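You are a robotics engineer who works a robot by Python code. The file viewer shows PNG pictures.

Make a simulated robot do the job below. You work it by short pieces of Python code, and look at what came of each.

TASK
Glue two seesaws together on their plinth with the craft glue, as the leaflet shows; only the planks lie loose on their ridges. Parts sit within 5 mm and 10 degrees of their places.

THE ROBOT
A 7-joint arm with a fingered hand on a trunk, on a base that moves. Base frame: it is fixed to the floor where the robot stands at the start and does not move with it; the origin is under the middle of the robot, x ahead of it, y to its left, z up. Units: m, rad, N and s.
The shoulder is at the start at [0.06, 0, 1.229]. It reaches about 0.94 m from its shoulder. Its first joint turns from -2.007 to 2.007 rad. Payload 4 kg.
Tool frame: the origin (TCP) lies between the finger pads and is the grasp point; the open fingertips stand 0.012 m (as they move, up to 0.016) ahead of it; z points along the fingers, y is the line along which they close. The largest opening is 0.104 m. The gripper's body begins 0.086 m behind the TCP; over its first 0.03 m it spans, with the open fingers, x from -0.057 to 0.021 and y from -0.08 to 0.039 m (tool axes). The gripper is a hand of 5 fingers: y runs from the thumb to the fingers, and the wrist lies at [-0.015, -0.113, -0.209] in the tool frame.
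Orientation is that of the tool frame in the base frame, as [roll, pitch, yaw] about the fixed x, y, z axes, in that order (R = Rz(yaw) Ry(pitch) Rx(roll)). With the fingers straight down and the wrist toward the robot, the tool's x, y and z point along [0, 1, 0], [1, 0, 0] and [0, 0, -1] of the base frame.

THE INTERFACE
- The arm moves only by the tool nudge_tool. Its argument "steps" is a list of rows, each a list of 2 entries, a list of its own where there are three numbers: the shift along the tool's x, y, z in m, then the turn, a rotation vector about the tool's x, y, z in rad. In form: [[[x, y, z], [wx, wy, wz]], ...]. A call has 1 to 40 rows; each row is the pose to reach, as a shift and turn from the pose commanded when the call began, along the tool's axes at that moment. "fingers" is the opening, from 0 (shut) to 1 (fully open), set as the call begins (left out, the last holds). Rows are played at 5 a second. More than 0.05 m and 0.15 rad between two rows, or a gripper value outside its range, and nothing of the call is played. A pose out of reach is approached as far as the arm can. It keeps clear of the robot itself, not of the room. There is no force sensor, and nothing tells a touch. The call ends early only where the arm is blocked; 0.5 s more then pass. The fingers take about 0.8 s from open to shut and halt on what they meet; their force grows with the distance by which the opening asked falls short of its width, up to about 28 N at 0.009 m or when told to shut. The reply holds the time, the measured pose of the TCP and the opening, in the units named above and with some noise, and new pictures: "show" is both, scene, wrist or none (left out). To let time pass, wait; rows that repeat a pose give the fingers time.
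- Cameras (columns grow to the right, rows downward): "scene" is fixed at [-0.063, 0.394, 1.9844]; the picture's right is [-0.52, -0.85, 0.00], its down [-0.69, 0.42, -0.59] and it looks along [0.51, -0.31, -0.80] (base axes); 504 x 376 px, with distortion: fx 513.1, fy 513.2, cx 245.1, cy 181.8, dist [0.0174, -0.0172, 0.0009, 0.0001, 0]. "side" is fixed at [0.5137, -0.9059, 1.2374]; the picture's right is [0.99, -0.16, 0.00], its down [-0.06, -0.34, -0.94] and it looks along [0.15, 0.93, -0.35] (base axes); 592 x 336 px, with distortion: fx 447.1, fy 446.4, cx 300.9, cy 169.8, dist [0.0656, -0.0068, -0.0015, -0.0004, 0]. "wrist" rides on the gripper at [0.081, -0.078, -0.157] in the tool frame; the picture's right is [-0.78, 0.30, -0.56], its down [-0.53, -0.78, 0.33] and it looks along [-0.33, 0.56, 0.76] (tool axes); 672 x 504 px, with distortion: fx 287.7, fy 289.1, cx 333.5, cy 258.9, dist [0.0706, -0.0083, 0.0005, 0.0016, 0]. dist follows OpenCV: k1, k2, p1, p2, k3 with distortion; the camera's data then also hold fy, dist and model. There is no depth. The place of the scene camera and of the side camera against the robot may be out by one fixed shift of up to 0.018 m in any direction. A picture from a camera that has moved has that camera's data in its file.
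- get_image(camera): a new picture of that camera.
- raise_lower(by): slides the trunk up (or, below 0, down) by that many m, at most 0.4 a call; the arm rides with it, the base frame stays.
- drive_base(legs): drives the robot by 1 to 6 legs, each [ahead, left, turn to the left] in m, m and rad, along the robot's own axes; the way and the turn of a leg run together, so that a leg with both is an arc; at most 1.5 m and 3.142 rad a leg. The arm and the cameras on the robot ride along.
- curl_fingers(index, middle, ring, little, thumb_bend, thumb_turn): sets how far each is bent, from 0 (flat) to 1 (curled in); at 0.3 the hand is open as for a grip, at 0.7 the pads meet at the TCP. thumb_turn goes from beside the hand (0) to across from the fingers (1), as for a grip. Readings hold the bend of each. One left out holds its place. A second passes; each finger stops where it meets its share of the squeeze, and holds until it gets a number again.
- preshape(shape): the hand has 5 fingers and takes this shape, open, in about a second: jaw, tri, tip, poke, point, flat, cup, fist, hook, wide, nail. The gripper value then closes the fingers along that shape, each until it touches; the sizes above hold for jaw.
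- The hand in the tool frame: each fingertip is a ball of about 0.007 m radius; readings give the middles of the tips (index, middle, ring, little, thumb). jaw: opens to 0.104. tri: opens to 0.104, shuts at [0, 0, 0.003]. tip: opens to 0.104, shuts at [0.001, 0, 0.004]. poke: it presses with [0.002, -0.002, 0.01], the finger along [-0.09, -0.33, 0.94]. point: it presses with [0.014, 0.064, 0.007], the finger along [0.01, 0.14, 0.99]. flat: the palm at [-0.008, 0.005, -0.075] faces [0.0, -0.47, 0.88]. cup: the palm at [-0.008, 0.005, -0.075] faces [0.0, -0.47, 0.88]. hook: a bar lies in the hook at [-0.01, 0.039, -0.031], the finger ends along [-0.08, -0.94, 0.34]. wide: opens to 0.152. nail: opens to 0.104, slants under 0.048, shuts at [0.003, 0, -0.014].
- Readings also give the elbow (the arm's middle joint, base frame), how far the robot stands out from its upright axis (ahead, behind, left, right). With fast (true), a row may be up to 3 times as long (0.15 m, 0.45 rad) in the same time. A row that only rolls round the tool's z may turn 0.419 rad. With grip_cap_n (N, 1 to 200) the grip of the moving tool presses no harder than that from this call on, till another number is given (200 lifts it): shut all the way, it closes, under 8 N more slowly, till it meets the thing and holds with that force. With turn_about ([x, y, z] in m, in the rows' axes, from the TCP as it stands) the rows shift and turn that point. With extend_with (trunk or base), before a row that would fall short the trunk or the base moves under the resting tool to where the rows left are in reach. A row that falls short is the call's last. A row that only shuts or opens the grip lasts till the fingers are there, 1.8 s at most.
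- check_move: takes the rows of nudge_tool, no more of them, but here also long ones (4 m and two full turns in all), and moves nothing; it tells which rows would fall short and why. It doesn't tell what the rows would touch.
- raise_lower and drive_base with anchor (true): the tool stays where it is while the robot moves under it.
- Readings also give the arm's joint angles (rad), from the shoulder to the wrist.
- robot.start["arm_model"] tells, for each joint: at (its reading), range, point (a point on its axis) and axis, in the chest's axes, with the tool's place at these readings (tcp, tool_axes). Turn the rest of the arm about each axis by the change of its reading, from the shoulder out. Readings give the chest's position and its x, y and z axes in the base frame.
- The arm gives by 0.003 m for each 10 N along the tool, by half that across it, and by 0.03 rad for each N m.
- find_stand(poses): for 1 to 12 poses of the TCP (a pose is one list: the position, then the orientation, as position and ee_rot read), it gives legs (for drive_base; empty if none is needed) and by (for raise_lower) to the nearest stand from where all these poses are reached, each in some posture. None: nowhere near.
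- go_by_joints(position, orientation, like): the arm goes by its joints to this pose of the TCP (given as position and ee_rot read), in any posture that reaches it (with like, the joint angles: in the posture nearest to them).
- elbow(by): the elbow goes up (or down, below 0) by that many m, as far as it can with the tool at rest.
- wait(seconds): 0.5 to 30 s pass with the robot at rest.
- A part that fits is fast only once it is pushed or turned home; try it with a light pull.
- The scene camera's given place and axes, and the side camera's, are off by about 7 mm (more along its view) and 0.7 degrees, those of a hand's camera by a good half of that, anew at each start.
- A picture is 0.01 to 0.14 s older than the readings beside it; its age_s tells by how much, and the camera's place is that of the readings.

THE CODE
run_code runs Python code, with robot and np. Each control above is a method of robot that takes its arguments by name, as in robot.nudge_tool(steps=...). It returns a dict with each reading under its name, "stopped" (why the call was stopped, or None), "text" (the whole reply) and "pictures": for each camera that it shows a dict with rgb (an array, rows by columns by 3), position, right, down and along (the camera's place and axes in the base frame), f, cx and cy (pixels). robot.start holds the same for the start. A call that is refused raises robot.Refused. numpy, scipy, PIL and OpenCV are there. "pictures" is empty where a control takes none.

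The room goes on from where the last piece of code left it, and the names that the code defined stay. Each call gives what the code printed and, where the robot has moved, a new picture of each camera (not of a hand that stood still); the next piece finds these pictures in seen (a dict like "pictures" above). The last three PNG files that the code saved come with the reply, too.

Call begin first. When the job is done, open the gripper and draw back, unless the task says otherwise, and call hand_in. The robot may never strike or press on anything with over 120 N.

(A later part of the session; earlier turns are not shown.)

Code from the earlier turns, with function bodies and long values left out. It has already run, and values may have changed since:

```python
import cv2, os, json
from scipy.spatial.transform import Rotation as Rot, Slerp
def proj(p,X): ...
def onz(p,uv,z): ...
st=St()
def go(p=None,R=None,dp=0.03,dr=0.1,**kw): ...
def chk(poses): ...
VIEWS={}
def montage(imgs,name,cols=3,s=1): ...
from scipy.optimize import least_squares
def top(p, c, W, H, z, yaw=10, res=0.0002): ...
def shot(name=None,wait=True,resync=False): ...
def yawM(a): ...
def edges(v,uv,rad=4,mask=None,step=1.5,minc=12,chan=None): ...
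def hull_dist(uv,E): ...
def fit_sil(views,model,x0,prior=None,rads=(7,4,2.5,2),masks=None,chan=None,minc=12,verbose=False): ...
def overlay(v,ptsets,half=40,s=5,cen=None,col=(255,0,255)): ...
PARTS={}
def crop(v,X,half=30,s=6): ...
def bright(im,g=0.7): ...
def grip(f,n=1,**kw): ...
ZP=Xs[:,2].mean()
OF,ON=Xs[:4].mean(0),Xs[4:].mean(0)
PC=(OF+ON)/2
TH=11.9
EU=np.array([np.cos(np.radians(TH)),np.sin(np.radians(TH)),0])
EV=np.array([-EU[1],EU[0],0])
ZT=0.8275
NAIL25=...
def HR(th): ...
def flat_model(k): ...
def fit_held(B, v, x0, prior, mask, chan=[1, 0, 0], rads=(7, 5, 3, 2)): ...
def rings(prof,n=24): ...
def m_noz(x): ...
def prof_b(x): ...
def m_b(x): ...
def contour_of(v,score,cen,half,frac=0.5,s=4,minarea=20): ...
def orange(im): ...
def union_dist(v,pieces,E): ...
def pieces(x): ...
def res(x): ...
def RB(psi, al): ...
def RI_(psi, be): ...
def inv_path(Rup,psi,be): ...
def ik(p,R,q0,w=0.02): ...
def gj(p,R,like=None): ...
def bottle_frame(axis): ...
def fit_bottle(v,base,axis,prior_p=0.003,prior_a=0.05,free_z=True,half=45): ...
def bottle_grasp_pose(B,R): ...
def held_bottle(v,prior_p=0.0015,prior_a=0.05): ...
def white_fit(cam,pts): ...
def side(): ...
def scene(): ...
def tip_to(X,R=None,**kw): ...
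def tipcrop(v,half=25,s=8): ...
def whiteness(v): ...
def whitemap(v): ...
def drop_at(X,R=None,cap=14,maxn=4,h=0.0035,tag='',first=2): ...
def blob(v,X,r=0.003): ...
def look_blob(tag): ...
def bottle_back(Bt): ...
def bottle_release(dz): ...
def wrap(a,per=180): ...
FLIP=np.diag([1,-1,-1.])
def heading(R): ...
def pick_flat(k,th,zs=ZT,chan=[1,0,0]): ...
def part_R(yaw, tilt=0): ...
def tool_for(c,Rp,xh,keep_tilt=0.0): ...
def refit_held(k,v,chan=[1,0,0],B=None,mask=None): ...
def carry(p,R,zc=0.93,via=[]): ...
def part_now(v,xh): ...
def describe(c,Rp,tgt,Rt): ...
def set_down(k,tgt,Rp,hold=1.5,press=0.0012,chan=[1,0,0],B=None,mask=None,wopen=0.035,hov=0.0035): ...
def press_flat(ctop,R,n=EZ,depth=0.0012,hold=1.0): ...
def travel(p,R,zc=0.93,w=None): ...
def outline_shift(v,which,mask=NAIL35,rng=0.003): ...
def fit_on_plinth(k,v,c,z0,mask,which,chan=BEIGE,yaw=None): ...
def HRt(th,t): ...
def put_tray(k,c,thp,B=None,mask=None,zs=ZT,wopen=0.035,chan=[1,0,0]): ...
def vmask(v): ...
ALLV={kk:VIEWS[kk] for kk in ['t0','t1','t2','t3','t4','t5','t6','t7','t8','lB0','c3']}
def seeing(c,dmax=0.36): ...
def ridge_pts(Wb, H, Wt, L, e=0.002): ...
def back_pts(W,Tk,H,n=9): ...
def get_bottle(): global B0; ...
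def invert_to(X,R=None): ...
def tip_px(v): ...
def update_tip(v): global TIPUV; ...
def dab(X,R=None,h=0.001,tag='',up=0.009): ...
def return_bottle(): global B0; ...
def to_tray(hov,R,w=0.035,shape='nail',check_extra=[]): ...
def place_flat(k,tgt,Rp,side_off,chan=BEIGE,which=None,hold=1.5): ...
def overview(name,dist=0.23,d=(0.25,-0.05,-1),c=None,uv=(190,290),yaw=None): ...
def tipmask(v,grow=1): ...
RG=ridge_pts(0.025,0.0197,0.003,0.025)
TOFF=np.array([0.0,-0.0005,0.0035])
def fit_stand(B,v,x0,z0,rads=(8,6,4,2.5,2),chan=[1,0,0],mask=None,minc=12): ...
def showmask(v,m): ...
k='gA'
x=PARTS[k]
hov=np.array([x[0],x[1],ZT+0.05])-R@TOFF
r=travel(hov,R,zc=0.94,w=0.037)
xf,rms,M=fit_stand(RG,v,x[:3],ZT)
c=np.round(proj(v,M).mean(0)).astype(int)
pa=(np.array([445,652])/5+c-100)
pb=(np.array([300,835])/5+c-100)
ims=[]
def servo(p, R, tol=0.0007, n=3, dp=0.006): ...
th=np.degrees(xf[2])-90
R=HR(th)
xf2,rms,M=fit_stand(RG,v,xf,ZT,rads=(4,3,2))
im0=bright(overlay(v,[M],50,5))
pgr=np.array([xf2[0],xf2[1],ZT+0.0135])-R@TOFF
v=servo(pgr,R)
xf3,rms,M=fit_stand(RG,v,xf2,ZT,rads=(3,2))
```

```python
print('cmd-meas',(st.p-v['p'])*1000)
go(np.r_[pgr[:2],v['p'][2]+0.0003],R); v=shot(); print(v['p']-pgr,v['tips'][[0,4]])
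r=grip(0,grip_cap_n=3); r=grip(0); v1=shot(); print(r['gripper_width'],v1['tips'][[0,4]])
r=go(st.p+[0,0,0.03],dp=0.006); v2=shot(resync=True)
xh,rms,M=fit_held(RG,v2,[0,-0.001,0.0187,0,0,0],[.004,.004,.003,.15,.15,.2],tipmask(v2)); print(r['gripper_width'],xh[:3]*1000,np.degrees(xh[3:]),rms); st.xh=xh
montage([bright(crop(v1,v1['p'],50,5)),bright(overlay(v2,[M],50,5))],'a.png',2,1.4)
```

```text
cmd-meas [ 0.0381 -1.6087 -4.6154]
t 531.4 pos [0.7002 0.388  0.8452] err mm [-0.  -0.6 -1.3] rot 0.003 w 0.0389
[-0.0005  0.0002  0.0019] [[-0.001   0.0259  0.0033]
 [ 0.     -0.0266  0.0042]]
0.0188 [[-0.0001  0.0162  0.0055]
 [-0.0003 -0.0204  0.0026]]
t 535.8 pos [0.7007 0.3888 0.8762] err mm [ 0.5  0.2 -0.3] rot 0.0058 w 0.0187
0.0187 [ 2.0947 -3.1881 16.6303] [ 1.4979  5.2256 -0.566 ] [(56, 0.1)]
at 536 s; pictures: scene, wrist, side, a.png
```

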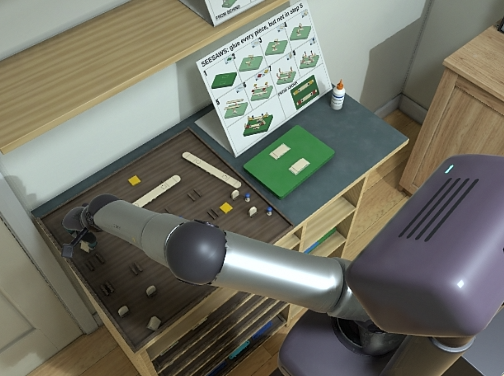

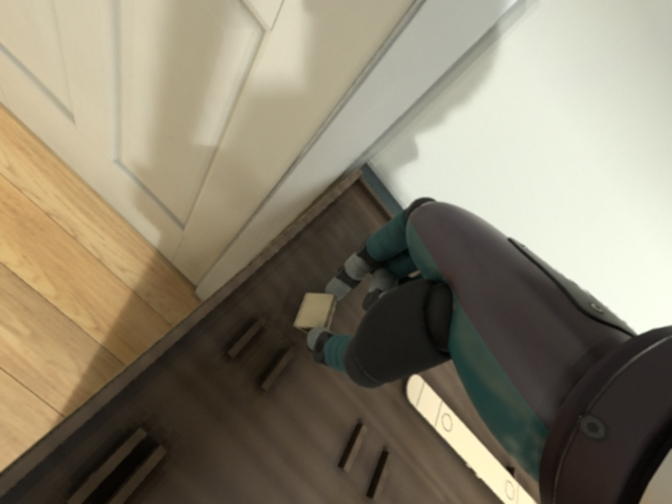

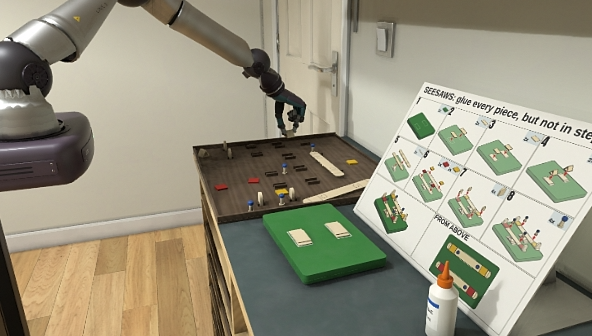

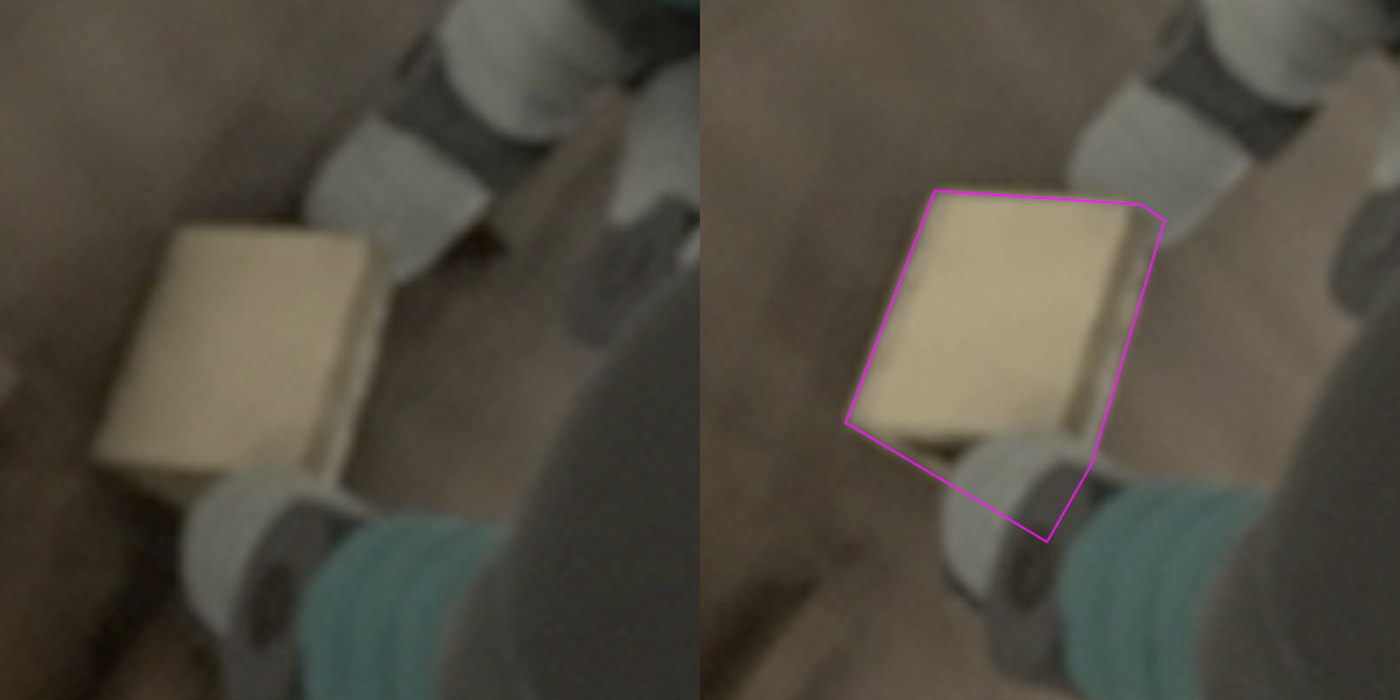

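```python
def refit_held(k,v,chan=[1,0,0],B=None,mask=None,prior=[.003,.003,.001,.1,.1,.15],minc=12):
    if callable(mask): mask=mask(v)
    return fit_held(flat_model(k)[2] if B is None else B,v,st.xh,prior,NAIL25 if mask is None else mask,chan=chan,rads=(4,3,2))
def servo(p,R,tol=0.0008,n=2,dp=0.006,maxdown=0.002):
    go(p,R,dp=dp,quiet=True); v=shot(wait=False); tot=np.zeros(3)
    for i in range(n):
        e=v['p']-p
        if np.linalg.norm(e)<tol: break
        d=np.clip(-0.8*e,-0.003,0.003); d[2]=max(d[2],-maxdown-tot[2]); tot+=d
        go(st.p+d,R,quiet=True); v=shot(wait=False)
    return v
def put_tip(B,c,thp,zs=ZT,wopen=0.037,extra=0.001,keep=0.5,up=0.045):
    pt,Rt=tool_for(np.r_[c[:2],zs],part_R(thp),st.xh,keep_tilt=keep)
    c_=chk([(np.r_[st.p[:2],0.92],st.R),(np.r_[pt[:2],0.92],Rt),(pt,Rt)]); assert c_.startswith('every'),c_
    carry(pt+[0,0,0.012],Rt,zc=0.94); v=shot(resync=True)
    xh,rms,M=refit_held(None,v,B=B,mask=tipmask); print(xh[:3]*1000,np.degrees(xh[3:]),rms); st.xh=xh; im0=bright(overlay(v,[M],50,4))
    pt,Rt=tool_for(np.r_[c[:2],zs],part_R(thp),st.xh,keep_tilt=keep)
    go(pt+[0,0,0.004],Rt,dp=0.005,quiet=True); v=shot(wait=False); err=v['p']-st.p
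    go(pt-[0,0,extra]-0.7*err,Rt,dp=0.002,quiet=True); v=shot(); im1=bright(crop(v,v['p'],50,4)); print('zerr',(v['p']-st.p)*1000)
    grip(wopen/0.104)
    go(st.p+[0,0,up],dp=0.008,quiet=True); return shot(),[im0,im1]
v,ims=put_tip(RG,np.array([0.585,0.24]),45)
xf,rms,M=fit_stand(RG,v,[0.585,0.24,np.radians(135)],ZT); print(xf,np.degrees(xf[2]),rms); PARTS['gA']=xf
ims.append(bright(overlay(v,[M],50,4)))
def pick_tip(B,x0,hgrip,th,cap=4,zs=ZT,per=180,lift=0.03,yoff=-0.0015,prior=[.003,.003,.0012,.12,.12,.2],chan=[1,0,0],minc=12):
    v=shot(wait=False,resync=True)
    xf,rms,M=fit_stand(B,v,x0,zs,chan=chan,minc=minc); ims=[bright(overlay(v,[M],50,4))]; print('seen',xf[:2],np.round((xf[:2]-x0[:2])*1000,1),round(np.degrees(xf[2]),1),rms)
    assert np.linalg.norm(xf[:2]-x0[:2])<0.005 and rms[0][0]>25
    if per: th=th+wrap(np.degrees(xf[2])-90-th,per)
    R=HR(th); pgr=np.array([xf[0],xf[1],zs+hgrip])-R@np.array([0,yoff,0.0035])
    go(pgr+[0,0,0.016],R,dp=0.012,quiet=True); v=shot(wait=False); err=v['p']-st.p
    go(pgr-0.7*err,R,dp=0.005,quiet=True); v=shot(wait=False); h=v['p'][2]-zs; print('part in tool',np.round(R.T@(np.r_[xf[:2],zs]-v['p'])*1000,1)); ims.append(bright(crop(v,v['p'],50,4)))
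    r=grip(0,grip_cap_n=cap)
    r=go(st.p+[0,0,lift],dp=0.007,quiet=True); v=shot(wait=False,resync=True)
    xh,rms,M=fit_held(B,v,[0,-0.002,h,0,0,0],prior,tipmask(v),chan=chan)
    print('held t',v['clock'],'w',r['gripper_width'],np.round(xh[:3]*1000,1),np.round(np.degrees(xh[3:]),1),rms,v['tips'][[0,4]].ravel()); st.xh=xh
    return ims+[bright(overlay(v,[M],50,4))]
ims+=pick_tip(RG,xf,0.0100,45)
montage(ims,'a.png',3,1.2)
```

```text
[ 1.5479 -3.2595 16.5499] [ 1.991   3.2919 -0.4812] [(56, 0.07)]
zerr [-2.2822 -0.1709 -0.7564]
[0.587  0.2388 2.3514] 134.72466365740414 [(74, 0.25)]
seen [0.587  0.2388] [-0.  0.] 134.7 [(74, 0.24)]
part in tool [-0.  -2.1 13.3]
held t 552.9 w 0.0171 [-1.1  0.7 12.1] [-4.2 -9.5 -0.2] [(46, 0.05)] [-0.0002  0.0135  0.0044  0.0011 -0.0174  0.0027]
at 553 s; pictures: scene, wrist, side, a.png
```

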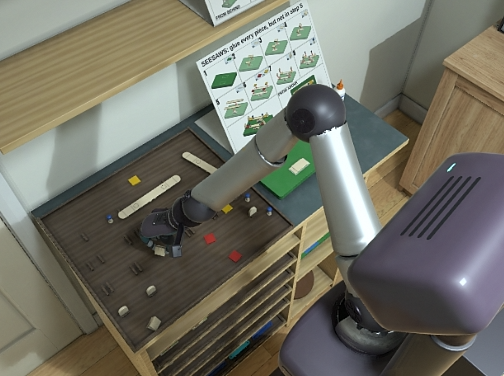

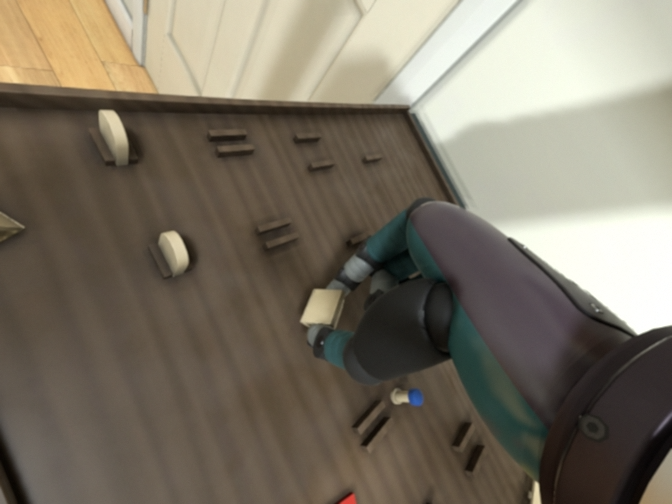

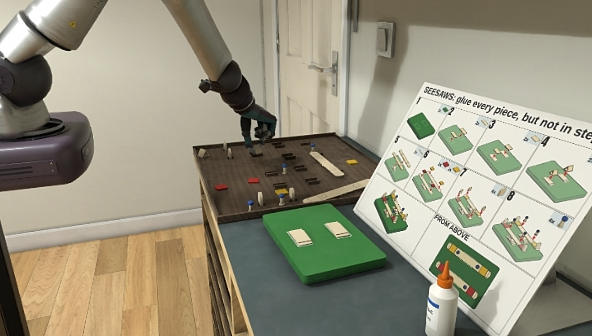

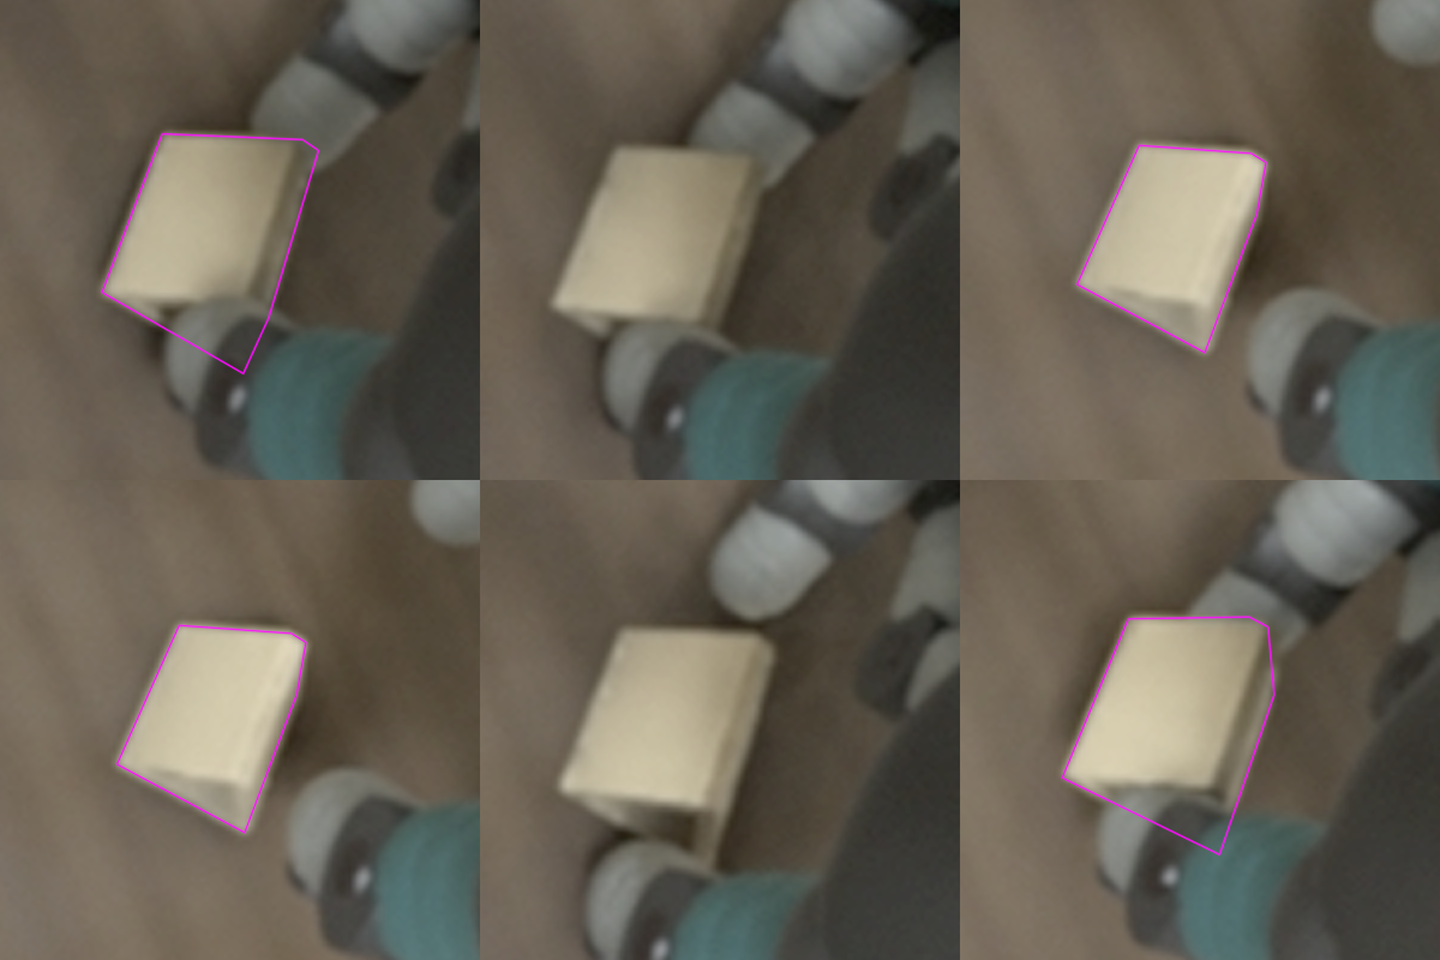

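```python
def stand_in_tool(v,xf,zs):
    c=v['R'].T@(np.r_[xf[:2],zs]-v['p']); rv=Rot.from_matrix(v['R'].T@yawM(xf[2])@FLIP.T).as_rotvec()
    return np.r_[c,rv]
R=HR(45); pt=np.array([0.585,0.24,ZT])-R@np.array([0,0,0.0125])
go(pt+[0,0,0.004],R,dp=0.008,quiet=True); v=shot(wait=False); err=v['p']-st.p
ims=[]
for dz in (0.0005,-0.001):
    go(pt+[0,0,dz]-0.7*err,R,dp=0.002,quiet=True); v=shot()
    xf,rms,M=fit_stand(RG,v,[0.585,0.24,np.radians(135)],ZT,rads=(4,3,2)); s_=stand_in_tool(v,xf,ZT); print(xf,rms,s_[:3]*1000,np.degrees(s_[3:]),'zerr',(v['p']-st.p-0.7*err)*1000); ims.append(bright(overlay(v,[M],50,4)))
grip(0.037/0.104); v=shot(); xf,rms,M=fit_stand(RG,v,xf,ZT,rads=(4,3,2)); print('open',xf,rms); ims.append(bright(overlay(v,[M],50,4)))
go(st.p+[0,0,0.045],dp=0.008,quiet=True); v=shot(); xf,rms,M=fit_stand(RG,v,xf,ZT,rads=(4,3,2)); print('up',xf,rms); PARTS['gA']=xf
montage(ims,'a.png',3,1.2)
k='gB'; x=PARTS[k]; th=np.degrees(x[2])+90; R=HR(th)
hov=np.array([x[0],x[1],ZT+0.055])-R@TOFF
c=chk([(np.r_[st.p[:2],0.93],st.R),(np.r_[hov[:2],0.93],R),(hov-[0,0,0.046],R)]); print(c.split('\n')[0])
```

```text
[0.5859 0.2401 2.4212] [(41, 0.56)] [-1.4977  0.6338 13.0518] [ 0.1019 -0.1082 -3.9022] zerr [-0.5774  0.7236  0.0536]
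[0.5852 0.2392 2.4398] [(45, 0.42)] [-1.6976  0.0306 12.2783] [ 0.0468 -0.1369 -5.0382] zerr [-1.004   0.3335  0.7824]
open [0.5841 0.239  2.3954] [(76, 0.29)]
up [0.5836 0.2394 2.378 ] [(74, 0.21)]
every row is in reach
at 561 s; pictures: scene, wrist, side, a.png
```

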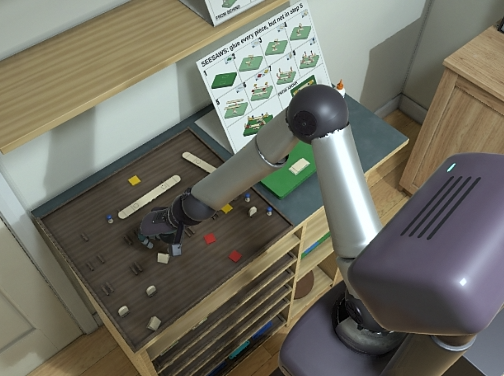

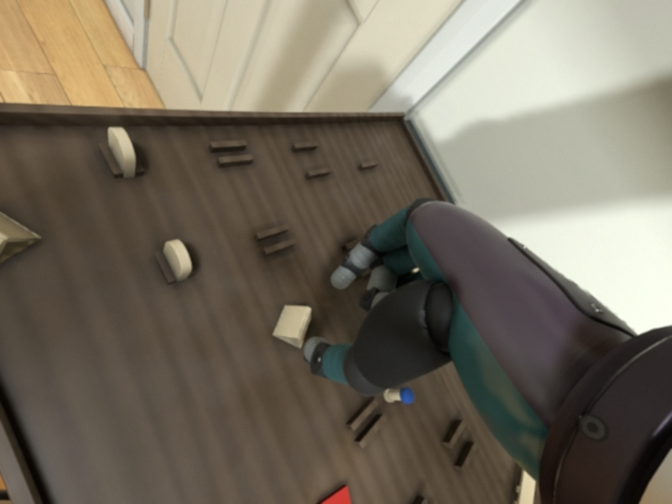

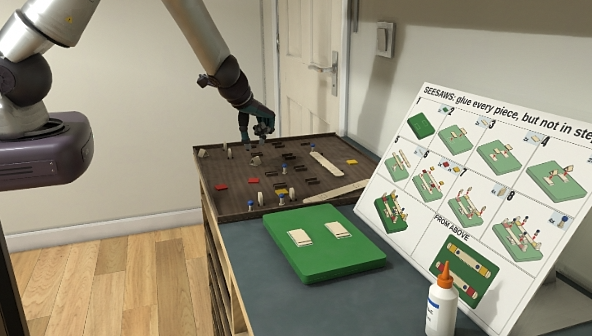

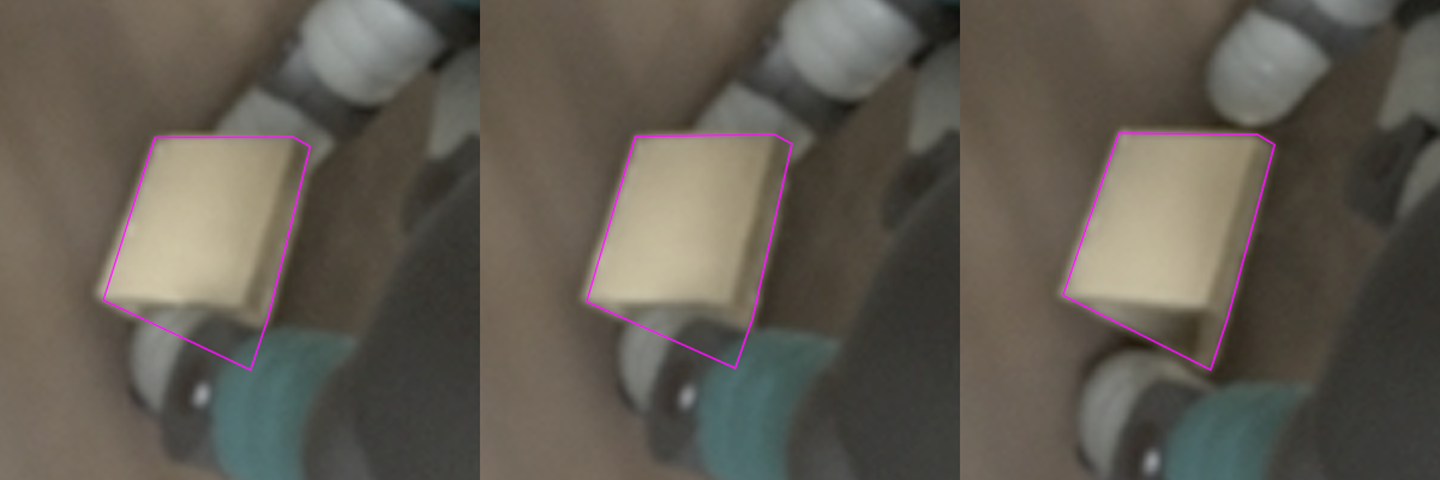

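```python
def ridge_pts2(Wb,H,Wt,L,e,et): 
    xz=[(s*a,b) for s in(-1,1) for a,b in [(Wb/2,0),(Wb/2,e),(Wt/2+et,H-0.001),(Wt/2,H)]]
    return np.array([[a,y,b] for a,b in xz for y in(-L/2,L/2)])
setA=[ALLV[i] for i in ['t3','t4','t7']]+[VIEWS['t11']]; setB=[ALLV[i] for i in ['t4','t8','lB0']]+[VIEWS['t10']]
vs=setA+setB; x0s=[[0.7003,0.3886,2.045]]*4+[PARTS['gB'][:3]]*4
dims=np.array([0.025,0.02,0.002,0.025,0.0015,0.0008]); xs=np.array(x0s,float)
for rad in (4,2.5,2):
    Es=[edges(v,proj(v,ridge_pts2(*dims)@yawM(x[2]).T+[x[0],x[1],ZT]),rad,mask=vmask(v))[0] for v,x in zip(vs,xs)]
    def res(y):
        B=ridge_pts2(*y[:6]); X=y[6:].reshape(-1,3)
        return np.concatenate([hull_dist(proj(v,B@yawM(x[2]).T+[x[0],x[1],ZT]),E) for v,x,E in zip(vs,X,Es)]+[((X-np.array(x0s))/[.001,.001,.02]).ravel(),(y[:6]-[0.025,0.02,0.002,0.025,0.0015,0.0008])/0.002])
    s=least_squares(res,np.r_[dims,xs.ravel()],loss='soft_l1',f_scale=0.4,x_scale=[.001]*6+[.001,.001,.02]*8); dims=s.x[:6]; xs=s.x[6:].reshape(-1,3)
print(dims*1000); RG=ridge_pts2(*dims); RH=dims[1]
r=travel(hov,R,zc=0.93); print(r['joint angles'])
ims=pick_tip(RG,PARTS['gB'][:3],0.0100,th)
def hand_roll(v):
    t=v['tips']; d=t[0]-t[4]; return np.arctan2(d[2],d[1])
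assert 0.012<st.last['gripper_width']<0.024
v,im2=put_tip(RG,np.array([0.512,0.205]),45,keep=0.5,extra=0.0005)
xf,rms,M=fit_stand(RG,v,[0.512,0.205,np.radians(135)],ZT); print(xf,np.degrees(xf[2]),rms); PARTS['gB']=xf
montage(ims+im2+[bright(overlay(v,[M],50,4))],'a.png',3,1.2)
```

```text
[25.5008 18.603   3.3908 25.2225  0.0032  0.5945]
[-0.237, 0.771, 0.291, 1.717, -2.496, -0.791, 1.082]
seen [0.4426 0.3353] [ 0.5 -0.8] 36.1 [(73, 0.2)]
part in tool [-1.4 -0.1 13.3]
held t 570.2 w 0.0205 [-2.4  4.2 13.1] [ 5.7 -8.8  0.1] [(45, 0.12)] [ 0.001   0.0158  0.0027  0.0001 -0.0162  0.0035]
[-2.274   3.4323 13.0707] [-2.1151 -7.5984 -1.3718] [(46, 0.13)]
zerr [-0.9794 -1.2855 -0.9744]
[0.5099 0.2028 2.3166] 132.73317727933866 [(71, 0.1)]
at 582 s; pictures: scene, wrist, side, a.png
```

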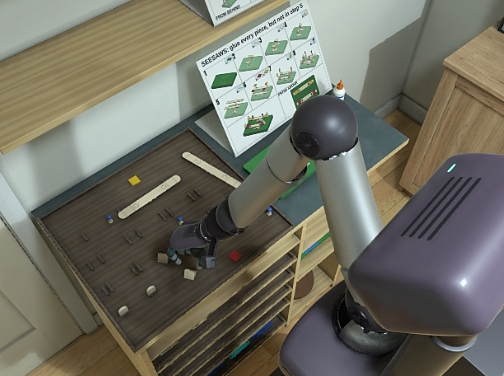

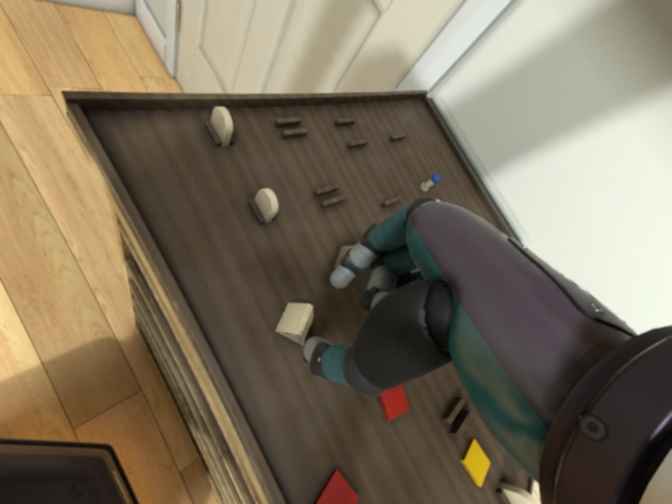

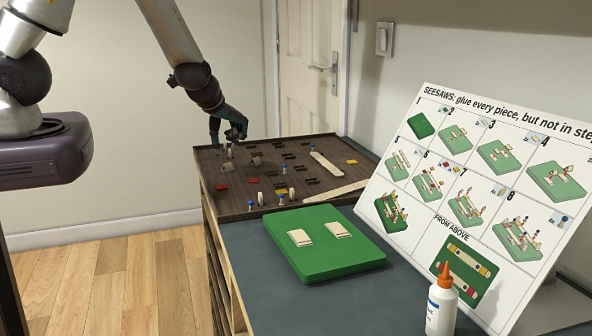

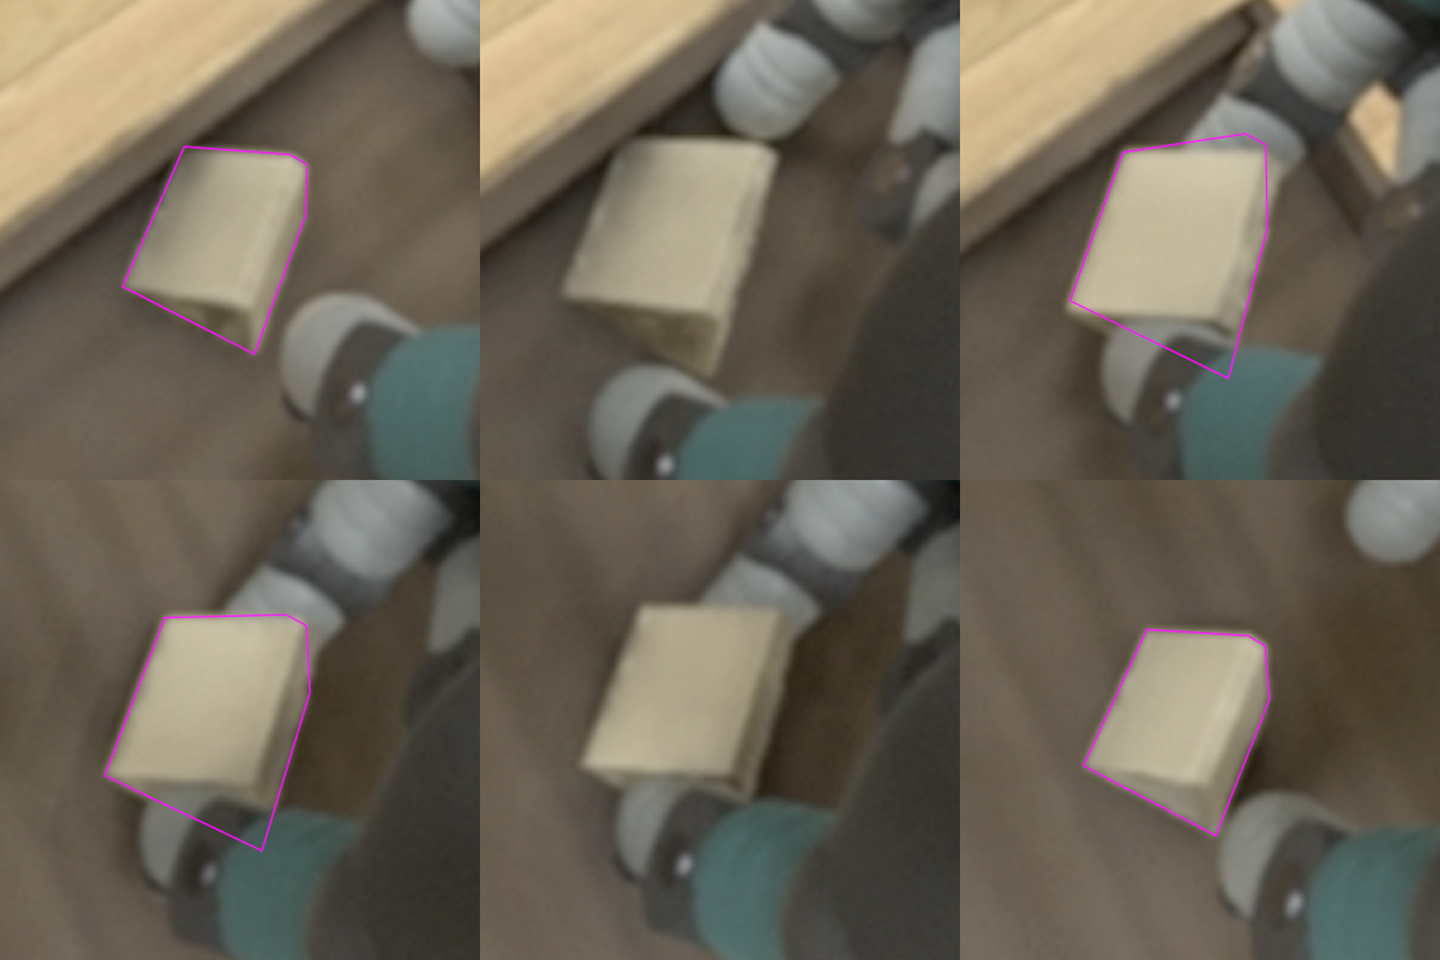

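```python
RG=ridge_pts(0.0255,0.0195,0.0035,0.0252); RH=0.0195
RFACE=np.array([[a,y,b] for a,b in[(0.01275,0),(0.00175,0.0195)] for y in(-0.0126,0.0126)])
def face_fit(v,x0,zs,F=RFACE):
    # x0 yaw so that +x of the part looks to the camera side
    yaw=x0[2]+np.radians(wrap(heading(v['R'])+90-np.degrees(x0[2]),180)+np.degrees(x0[2])-np.degrees(x0[2]))*0
    yaw=np.radians(heading(v['R'])+90+wrap(np.degrees(x0[2])-heading(v['R'])-90,180))
    m=tipmask(v,0); m[:300,:348]=0
    return fit_stand(F,v,[x0[0],x0[1],yaw],zs,rads=(3,2,1.5),mask=m,chan=[1,0.3,-0.6])
def pick_ridge(k,th,zs=ZT,h=0.0095):
    x0=PARTS[k]; v=shot(wait=False,resync=True)
    xf,rms,M=fit_stand(RG,v,x0[:3],zs); print('seen',np.round((xf[:2]-x0[:2])*1000,1),round(np.degrees(xf[2]),1),rms)
    assert np.linalg.norm(xf[:2]-x0[:2])<0.005 and rms[0][0]>25
    th=th+wrap(np.degrees(xf[2])-90-th,180); R=HR(th); pgr=np.array([xf[0],xf[1],zs+h])-R@np.array([0,-0.001,0.0035])
    go(pgr+[0,0,0.016],R,dp=0.012,quiet=True); v=shot(wait=False); err=v['p']-st.p
    go(pgr-0.7*err,R,dp=0.005,quiet=True); v0=shot(wait=False)
    xa,rms,Ma=face_fit(v0,xf,zs); sa=stand_in_tool(v0,xa,zs); print('open  ',np.round(sa[:3]*1000,1),np.round(np.degrees(sa[5]),1),rms)
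    r=grip(0,grip_cap_n=3); v=shot(wait=False)
    xb,rms,Mb=face_fit(v,xa,zs); sb=stand_in_tool(v,xb,zs); t=v['tips']; print('closed',np.round(sb[:3]*1000,1),np.round(np.degrees(sb[5]),1),rms,'tips mid',np.round((t[0]+t[4])*500,1),'roll',np.degrees(hand_roll(v)).round(1),'w',r['gripper_width'])
    st.xh=sb.copy(); st.xh[3:5]=0
    r=go(st.p+[0,0,0.03],dp=0.007,quiet=True); v2=shot(wait=False,resync=True)
    return [bright(overlay(v0,[Ma],40,5)),bright(overlay(v,[Mb],40,5)),bright(overlay(v2,[RFACE@part_now(v2,st.xh)[1].T+part_now(v2,st.xh)[0]],40,5))]
def place_ridge(tgt,yaw,hold=0.5,press=0.001,zc=0.93):
    pt,Rt=tool_for(tgt,part_R(yaw),st.xh)
    carry(pt+[0,0,0.014],Rt,zc=zc); v=shot(wait=False,resync=True)
    go(pt+[0,0,0.004],Rt,dp=0.005,quiet=True); v=shot(wait=False); err=v['p']-st.p
    if np.linalg.norm(err[:2])>0.0008:
        go(pt+[0,0,0.0035]-0.8*err,Rt,quiet=True); v=shot(wait=False); err=v['p']-st.p
    go(pt-[0,0,press]-0.8*err,Rt,dp=0.0025,quiet=True); robot.wait(seconds=hold); v=shot()
    xb,rms,Mb=face_fit(v,[tgt[0],tgt[1],np.radians(yaw+90)],tgt[2]); print('down t',v['clock'],'hand off',np.round((v['p']-pt)*1000,1),'face',np.round((xb[:2]-tgt[:2])*1000,1),round(np.degrees(xb[2])-yaw-90,1),rms)
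    ims=[bright(overlay(v,[Mb],40,5))]
    grip(0.037/0.104); v=shot(wait=False)
    xb,rms,Mb=face_fit(v,xb,tgt[2]); print('open',np.round((xb[:2]-tgt[:2])*1000,1),round(np.degrees(xb[2])-yaw-90,1),rms); ims.append(bright(overlay(v,[Mb],40,5)))
    go(st.p+[0,0,0.04],dp=0.008,quiet=True)
    return ims,xb
ims=pick_ridge('gB',45)
tg=np.array([0.515,0.195,ZT]); im2,xb=place_ridge(tg,42,zc=0.88)
v=shot(); xf,rms,M=fit_stand(RG,v,xb,ZT); print('final',(xf[:2]-tg[:2])*1000,np.degrees(xf[2])-132,rms); PARTS['gB']=xf
montage(ims+im2+[bright(overlay(v,[M],40,5))],'a.png',3,1.2)
```

```text
seen [-0.1 -0. ] 132.9 [(72, 0.1)]
open   [ 1.3 -0.8 12. ] -0.4 [(76, 0.1)]
closed [-1.4  2.2 11.8] -0.9 [(64, 0.11)] tips mid [0.1 0.4 3.5] roll 2.5 w 0.0168
down t 592.8 hand off [ 0.7  0.5 -1.2] face [-0.1  0.4] 0.1 [(68, 0.22)]
open [-0.6  0.4] -0.3 [(76, 0.1)]
final [-1.4214  0.0319] -0.520953490518508 [(75, 0.14)]
at 597 s; pictures: scene, wrist, side, a.png
```

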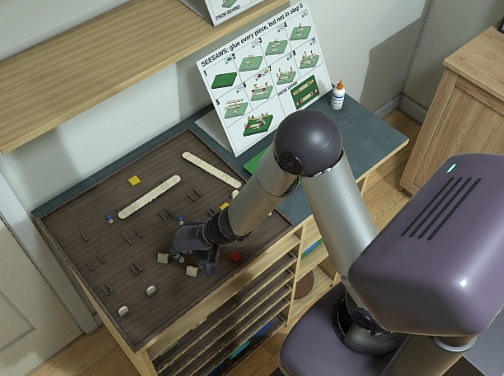

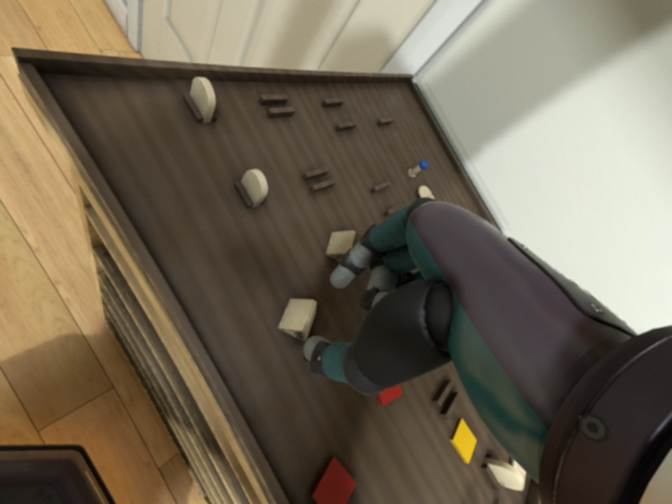

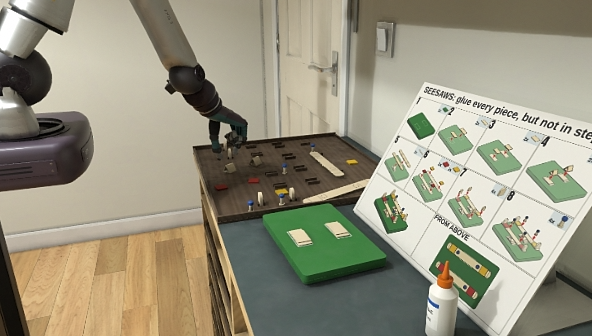

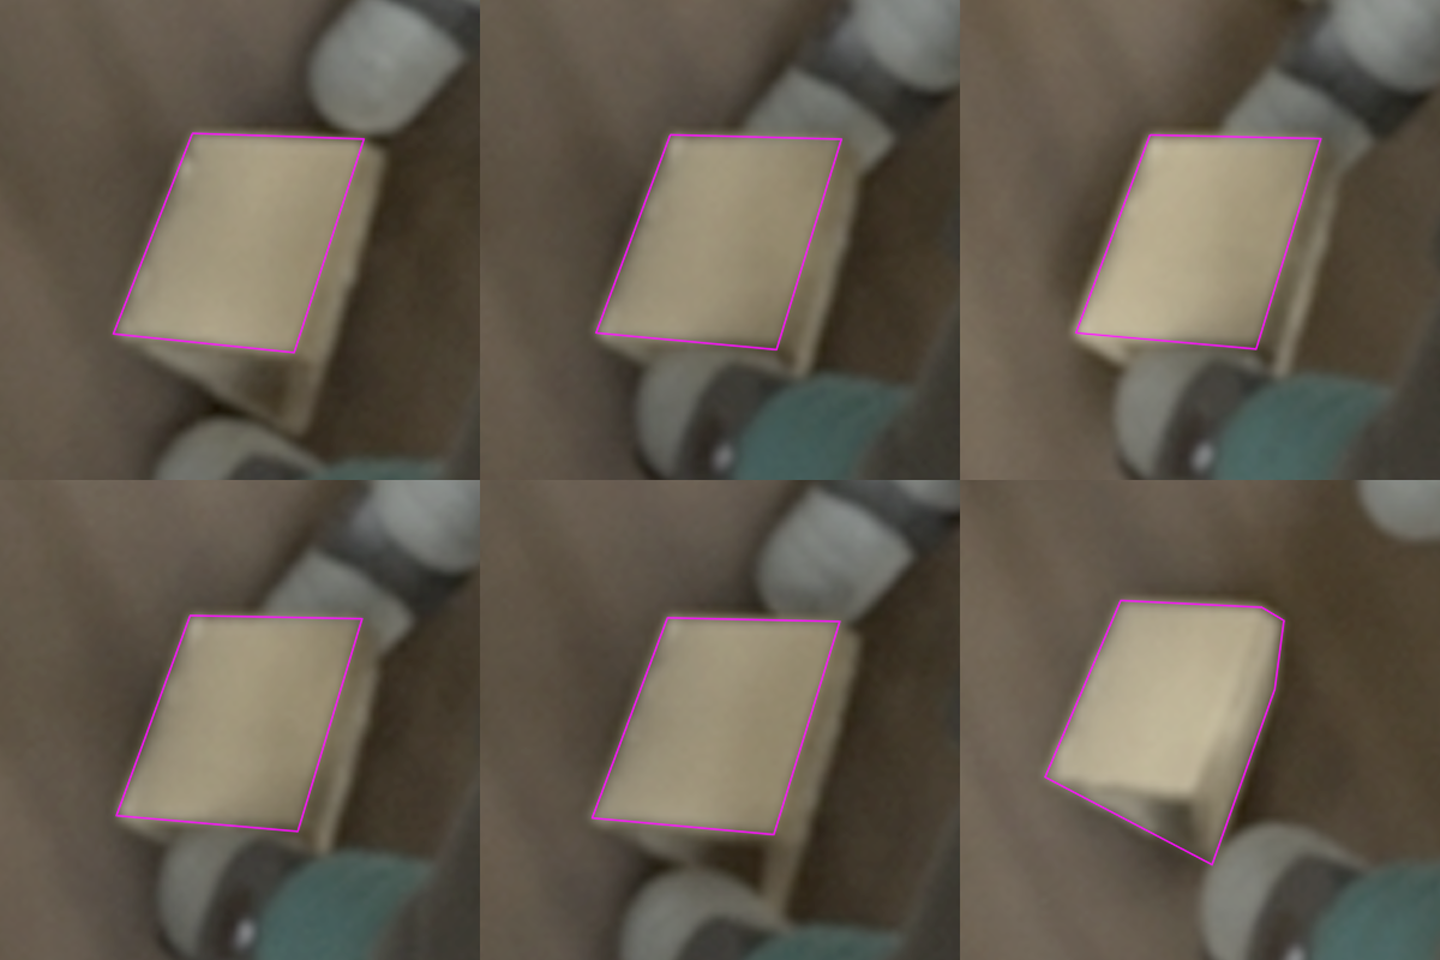

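```python
im=get_bottle()
gN=ON+0.0007*EU-0.0005*EV+[0,0,0.004]; gF=OF+0.0003*EU+0.0003*EV+[0,0,0.004]
v=invert_to(gN+0.0055*EV); print(tip_px(v)); update_tip(v); print(st.tip)
ims=[]
for tag,X in [('n+',gN+0.0055*EV),('n-',gN-0.0055*EV),('f-',gF-0.0055*EV),('f+',gF+0.0055*EV)]:
    v=dab(X+0.001*EU,tag=tag); ims.append(tipcrop(v))
go(st.p+[-0.03,0,0.06],dp=0.025,quiet=True); v=shot(wait=False)
ims.append(top(v,PC,0.10,0.12,ZP+0.004,TH,0.0003)[0])
montage(ims,'a.png',5)
```

```text
every row is in reach
t 603.5 pos [ 0.6615 -0.5238  0.9778] err mm [-3.  -3.5 -1.9] rot 0.0048 w 0.037
bottle [ 0.7807 -0.4629  0.8215] [-0.0023  0.0016 -0.001 ] 0.3263774738740892
w 0.0294 prior tip [ 0.0586 -0.002  -0.0115] fit (array([ 0.059 , -0.0009, -0.0149]), array([ 0.9684, -0.0043, -0.2492]), 0.15316976104043079)
t 619.9 pos [ 0.6724 -0.2127  0.9649] err mm [1.8 1.7 1.3] rot 0.0057 w 0.0274
[0.691, 0.787, -0.244, 1.827, -1.372, -1.241, -0.691] [0.3632, -0.1351, 1.3632]
(array([262.452 , 250.0222]), array([260.3003, 253.9112]))
[ 0.0591  0.0012 -0.0161]
dab n+ 624.1 off mm [-0.2 -0.1  0.6]
dab n- 626.7 off mm [-0.4 -1.3  0.1]
dab f- 629.2 off mm [-0.  -0.2  0.6]
dab f+ 630.9 off mm [-0.1 -1.5  1.2]
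at 632 s; pictures: scene, wrist, side, a.png
```

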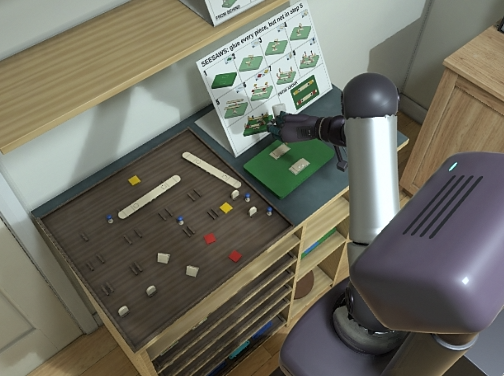

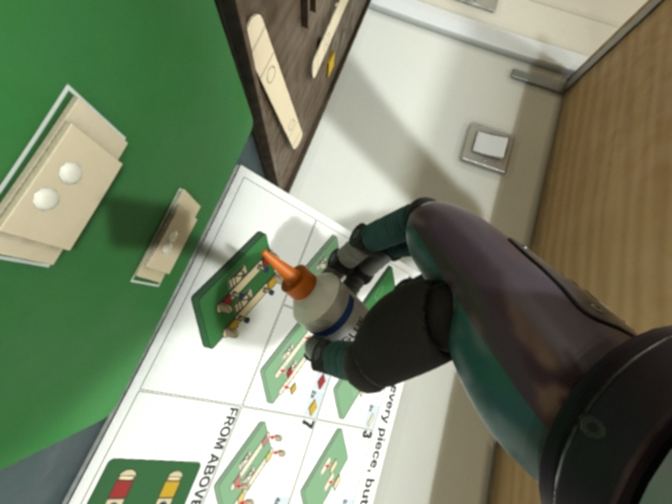

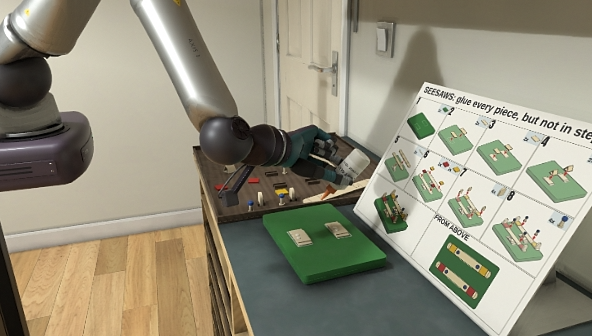

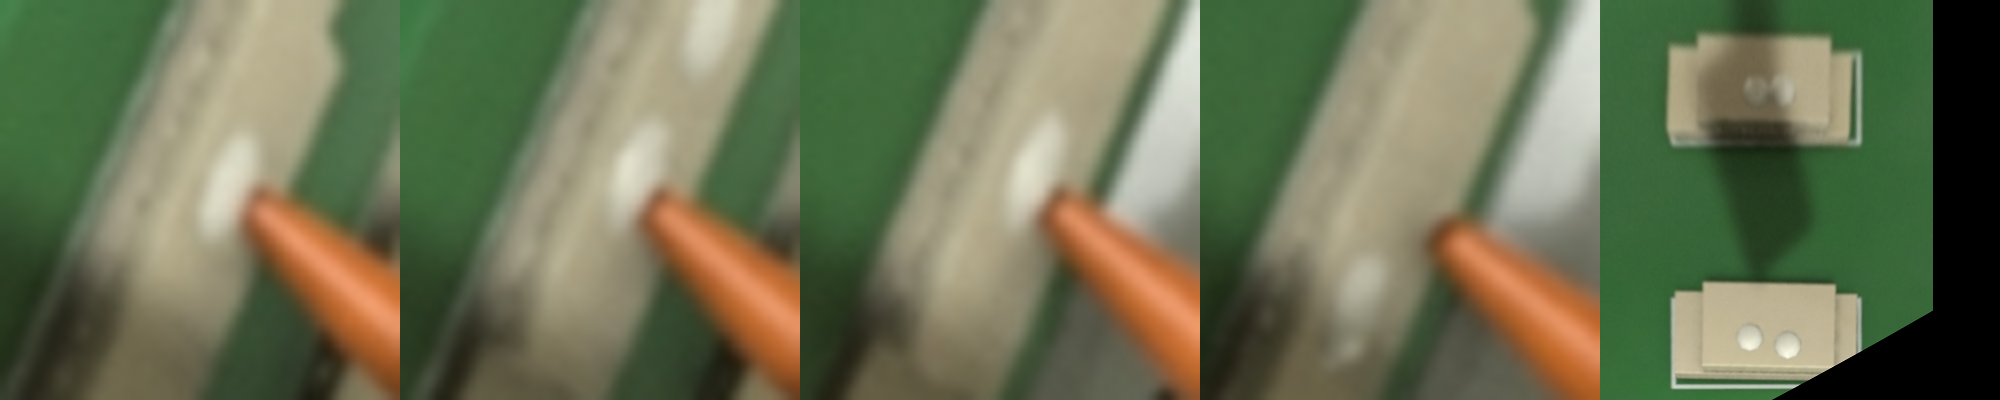

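```python
st.tip=np.array([0.059,0.0,-0.0155])
imb=return_bottle()
def hov_tip(k,th,h=0.055): 
    x=PARTS[k]; return np.array([x[0],x[1],ZT+h])-HR(th)@TOFF
th=np.degrees(PARTS['gB'][2])-90
to_tray(hov_tip('gB',th),HR(th),w=0.037,shape='tip')
ims=pick_ridge('gB',th); assert 0.012<st.last['gripper_width']<0.024
im2,xb=place_ridge(gN,TH,hold=2.0)
v=shot(wait=False); xf,rms,M=face_fit(v,xb,gN[2]); print('final',(xf[:2]-gN[:2])*1000,np.degrees(xf[2])-TH-90,rms)
montage(ims+im2+[overlay(v,[M],40,5)],'a.png',3,1.2); montage([imb],'b.png',1,0.6)
```

```text
base [ 0.7859 -0.4649  0.8341] axis [-0.0974 -0.0441  0.9943] dz 0.013271921804681841
bottle at [ 0.7773 -0.4666  0.8223] [-0.001  -0.0008  1.    ] 0.26278938160882603 t 642.8
seen [ 0.4 -0.3] 132.0 [(75, 0.12)]
open   [ 0.7 -0.8 12.5] 0.3 [(76, 0.13)]
closed [-1.9  2.  12.5] -2.4 [(66, 0.1)] tips mid [ 0.5 -0.8  3.2] roll 2.0 w 0.02
down t 666.4 hand off [-0.7 -0.4 -0.3] face [-0.8 -0.1] -1.0 [(74, 0.36)]
open [-1.9  0.4] -0.6 [(70, 0.29)]
final [-0.8744 -0.7597] 0.4405611519743218 [(46, 0.47)]
at 669 s; pictures: scene, wrist, side, a.png, b.png
```

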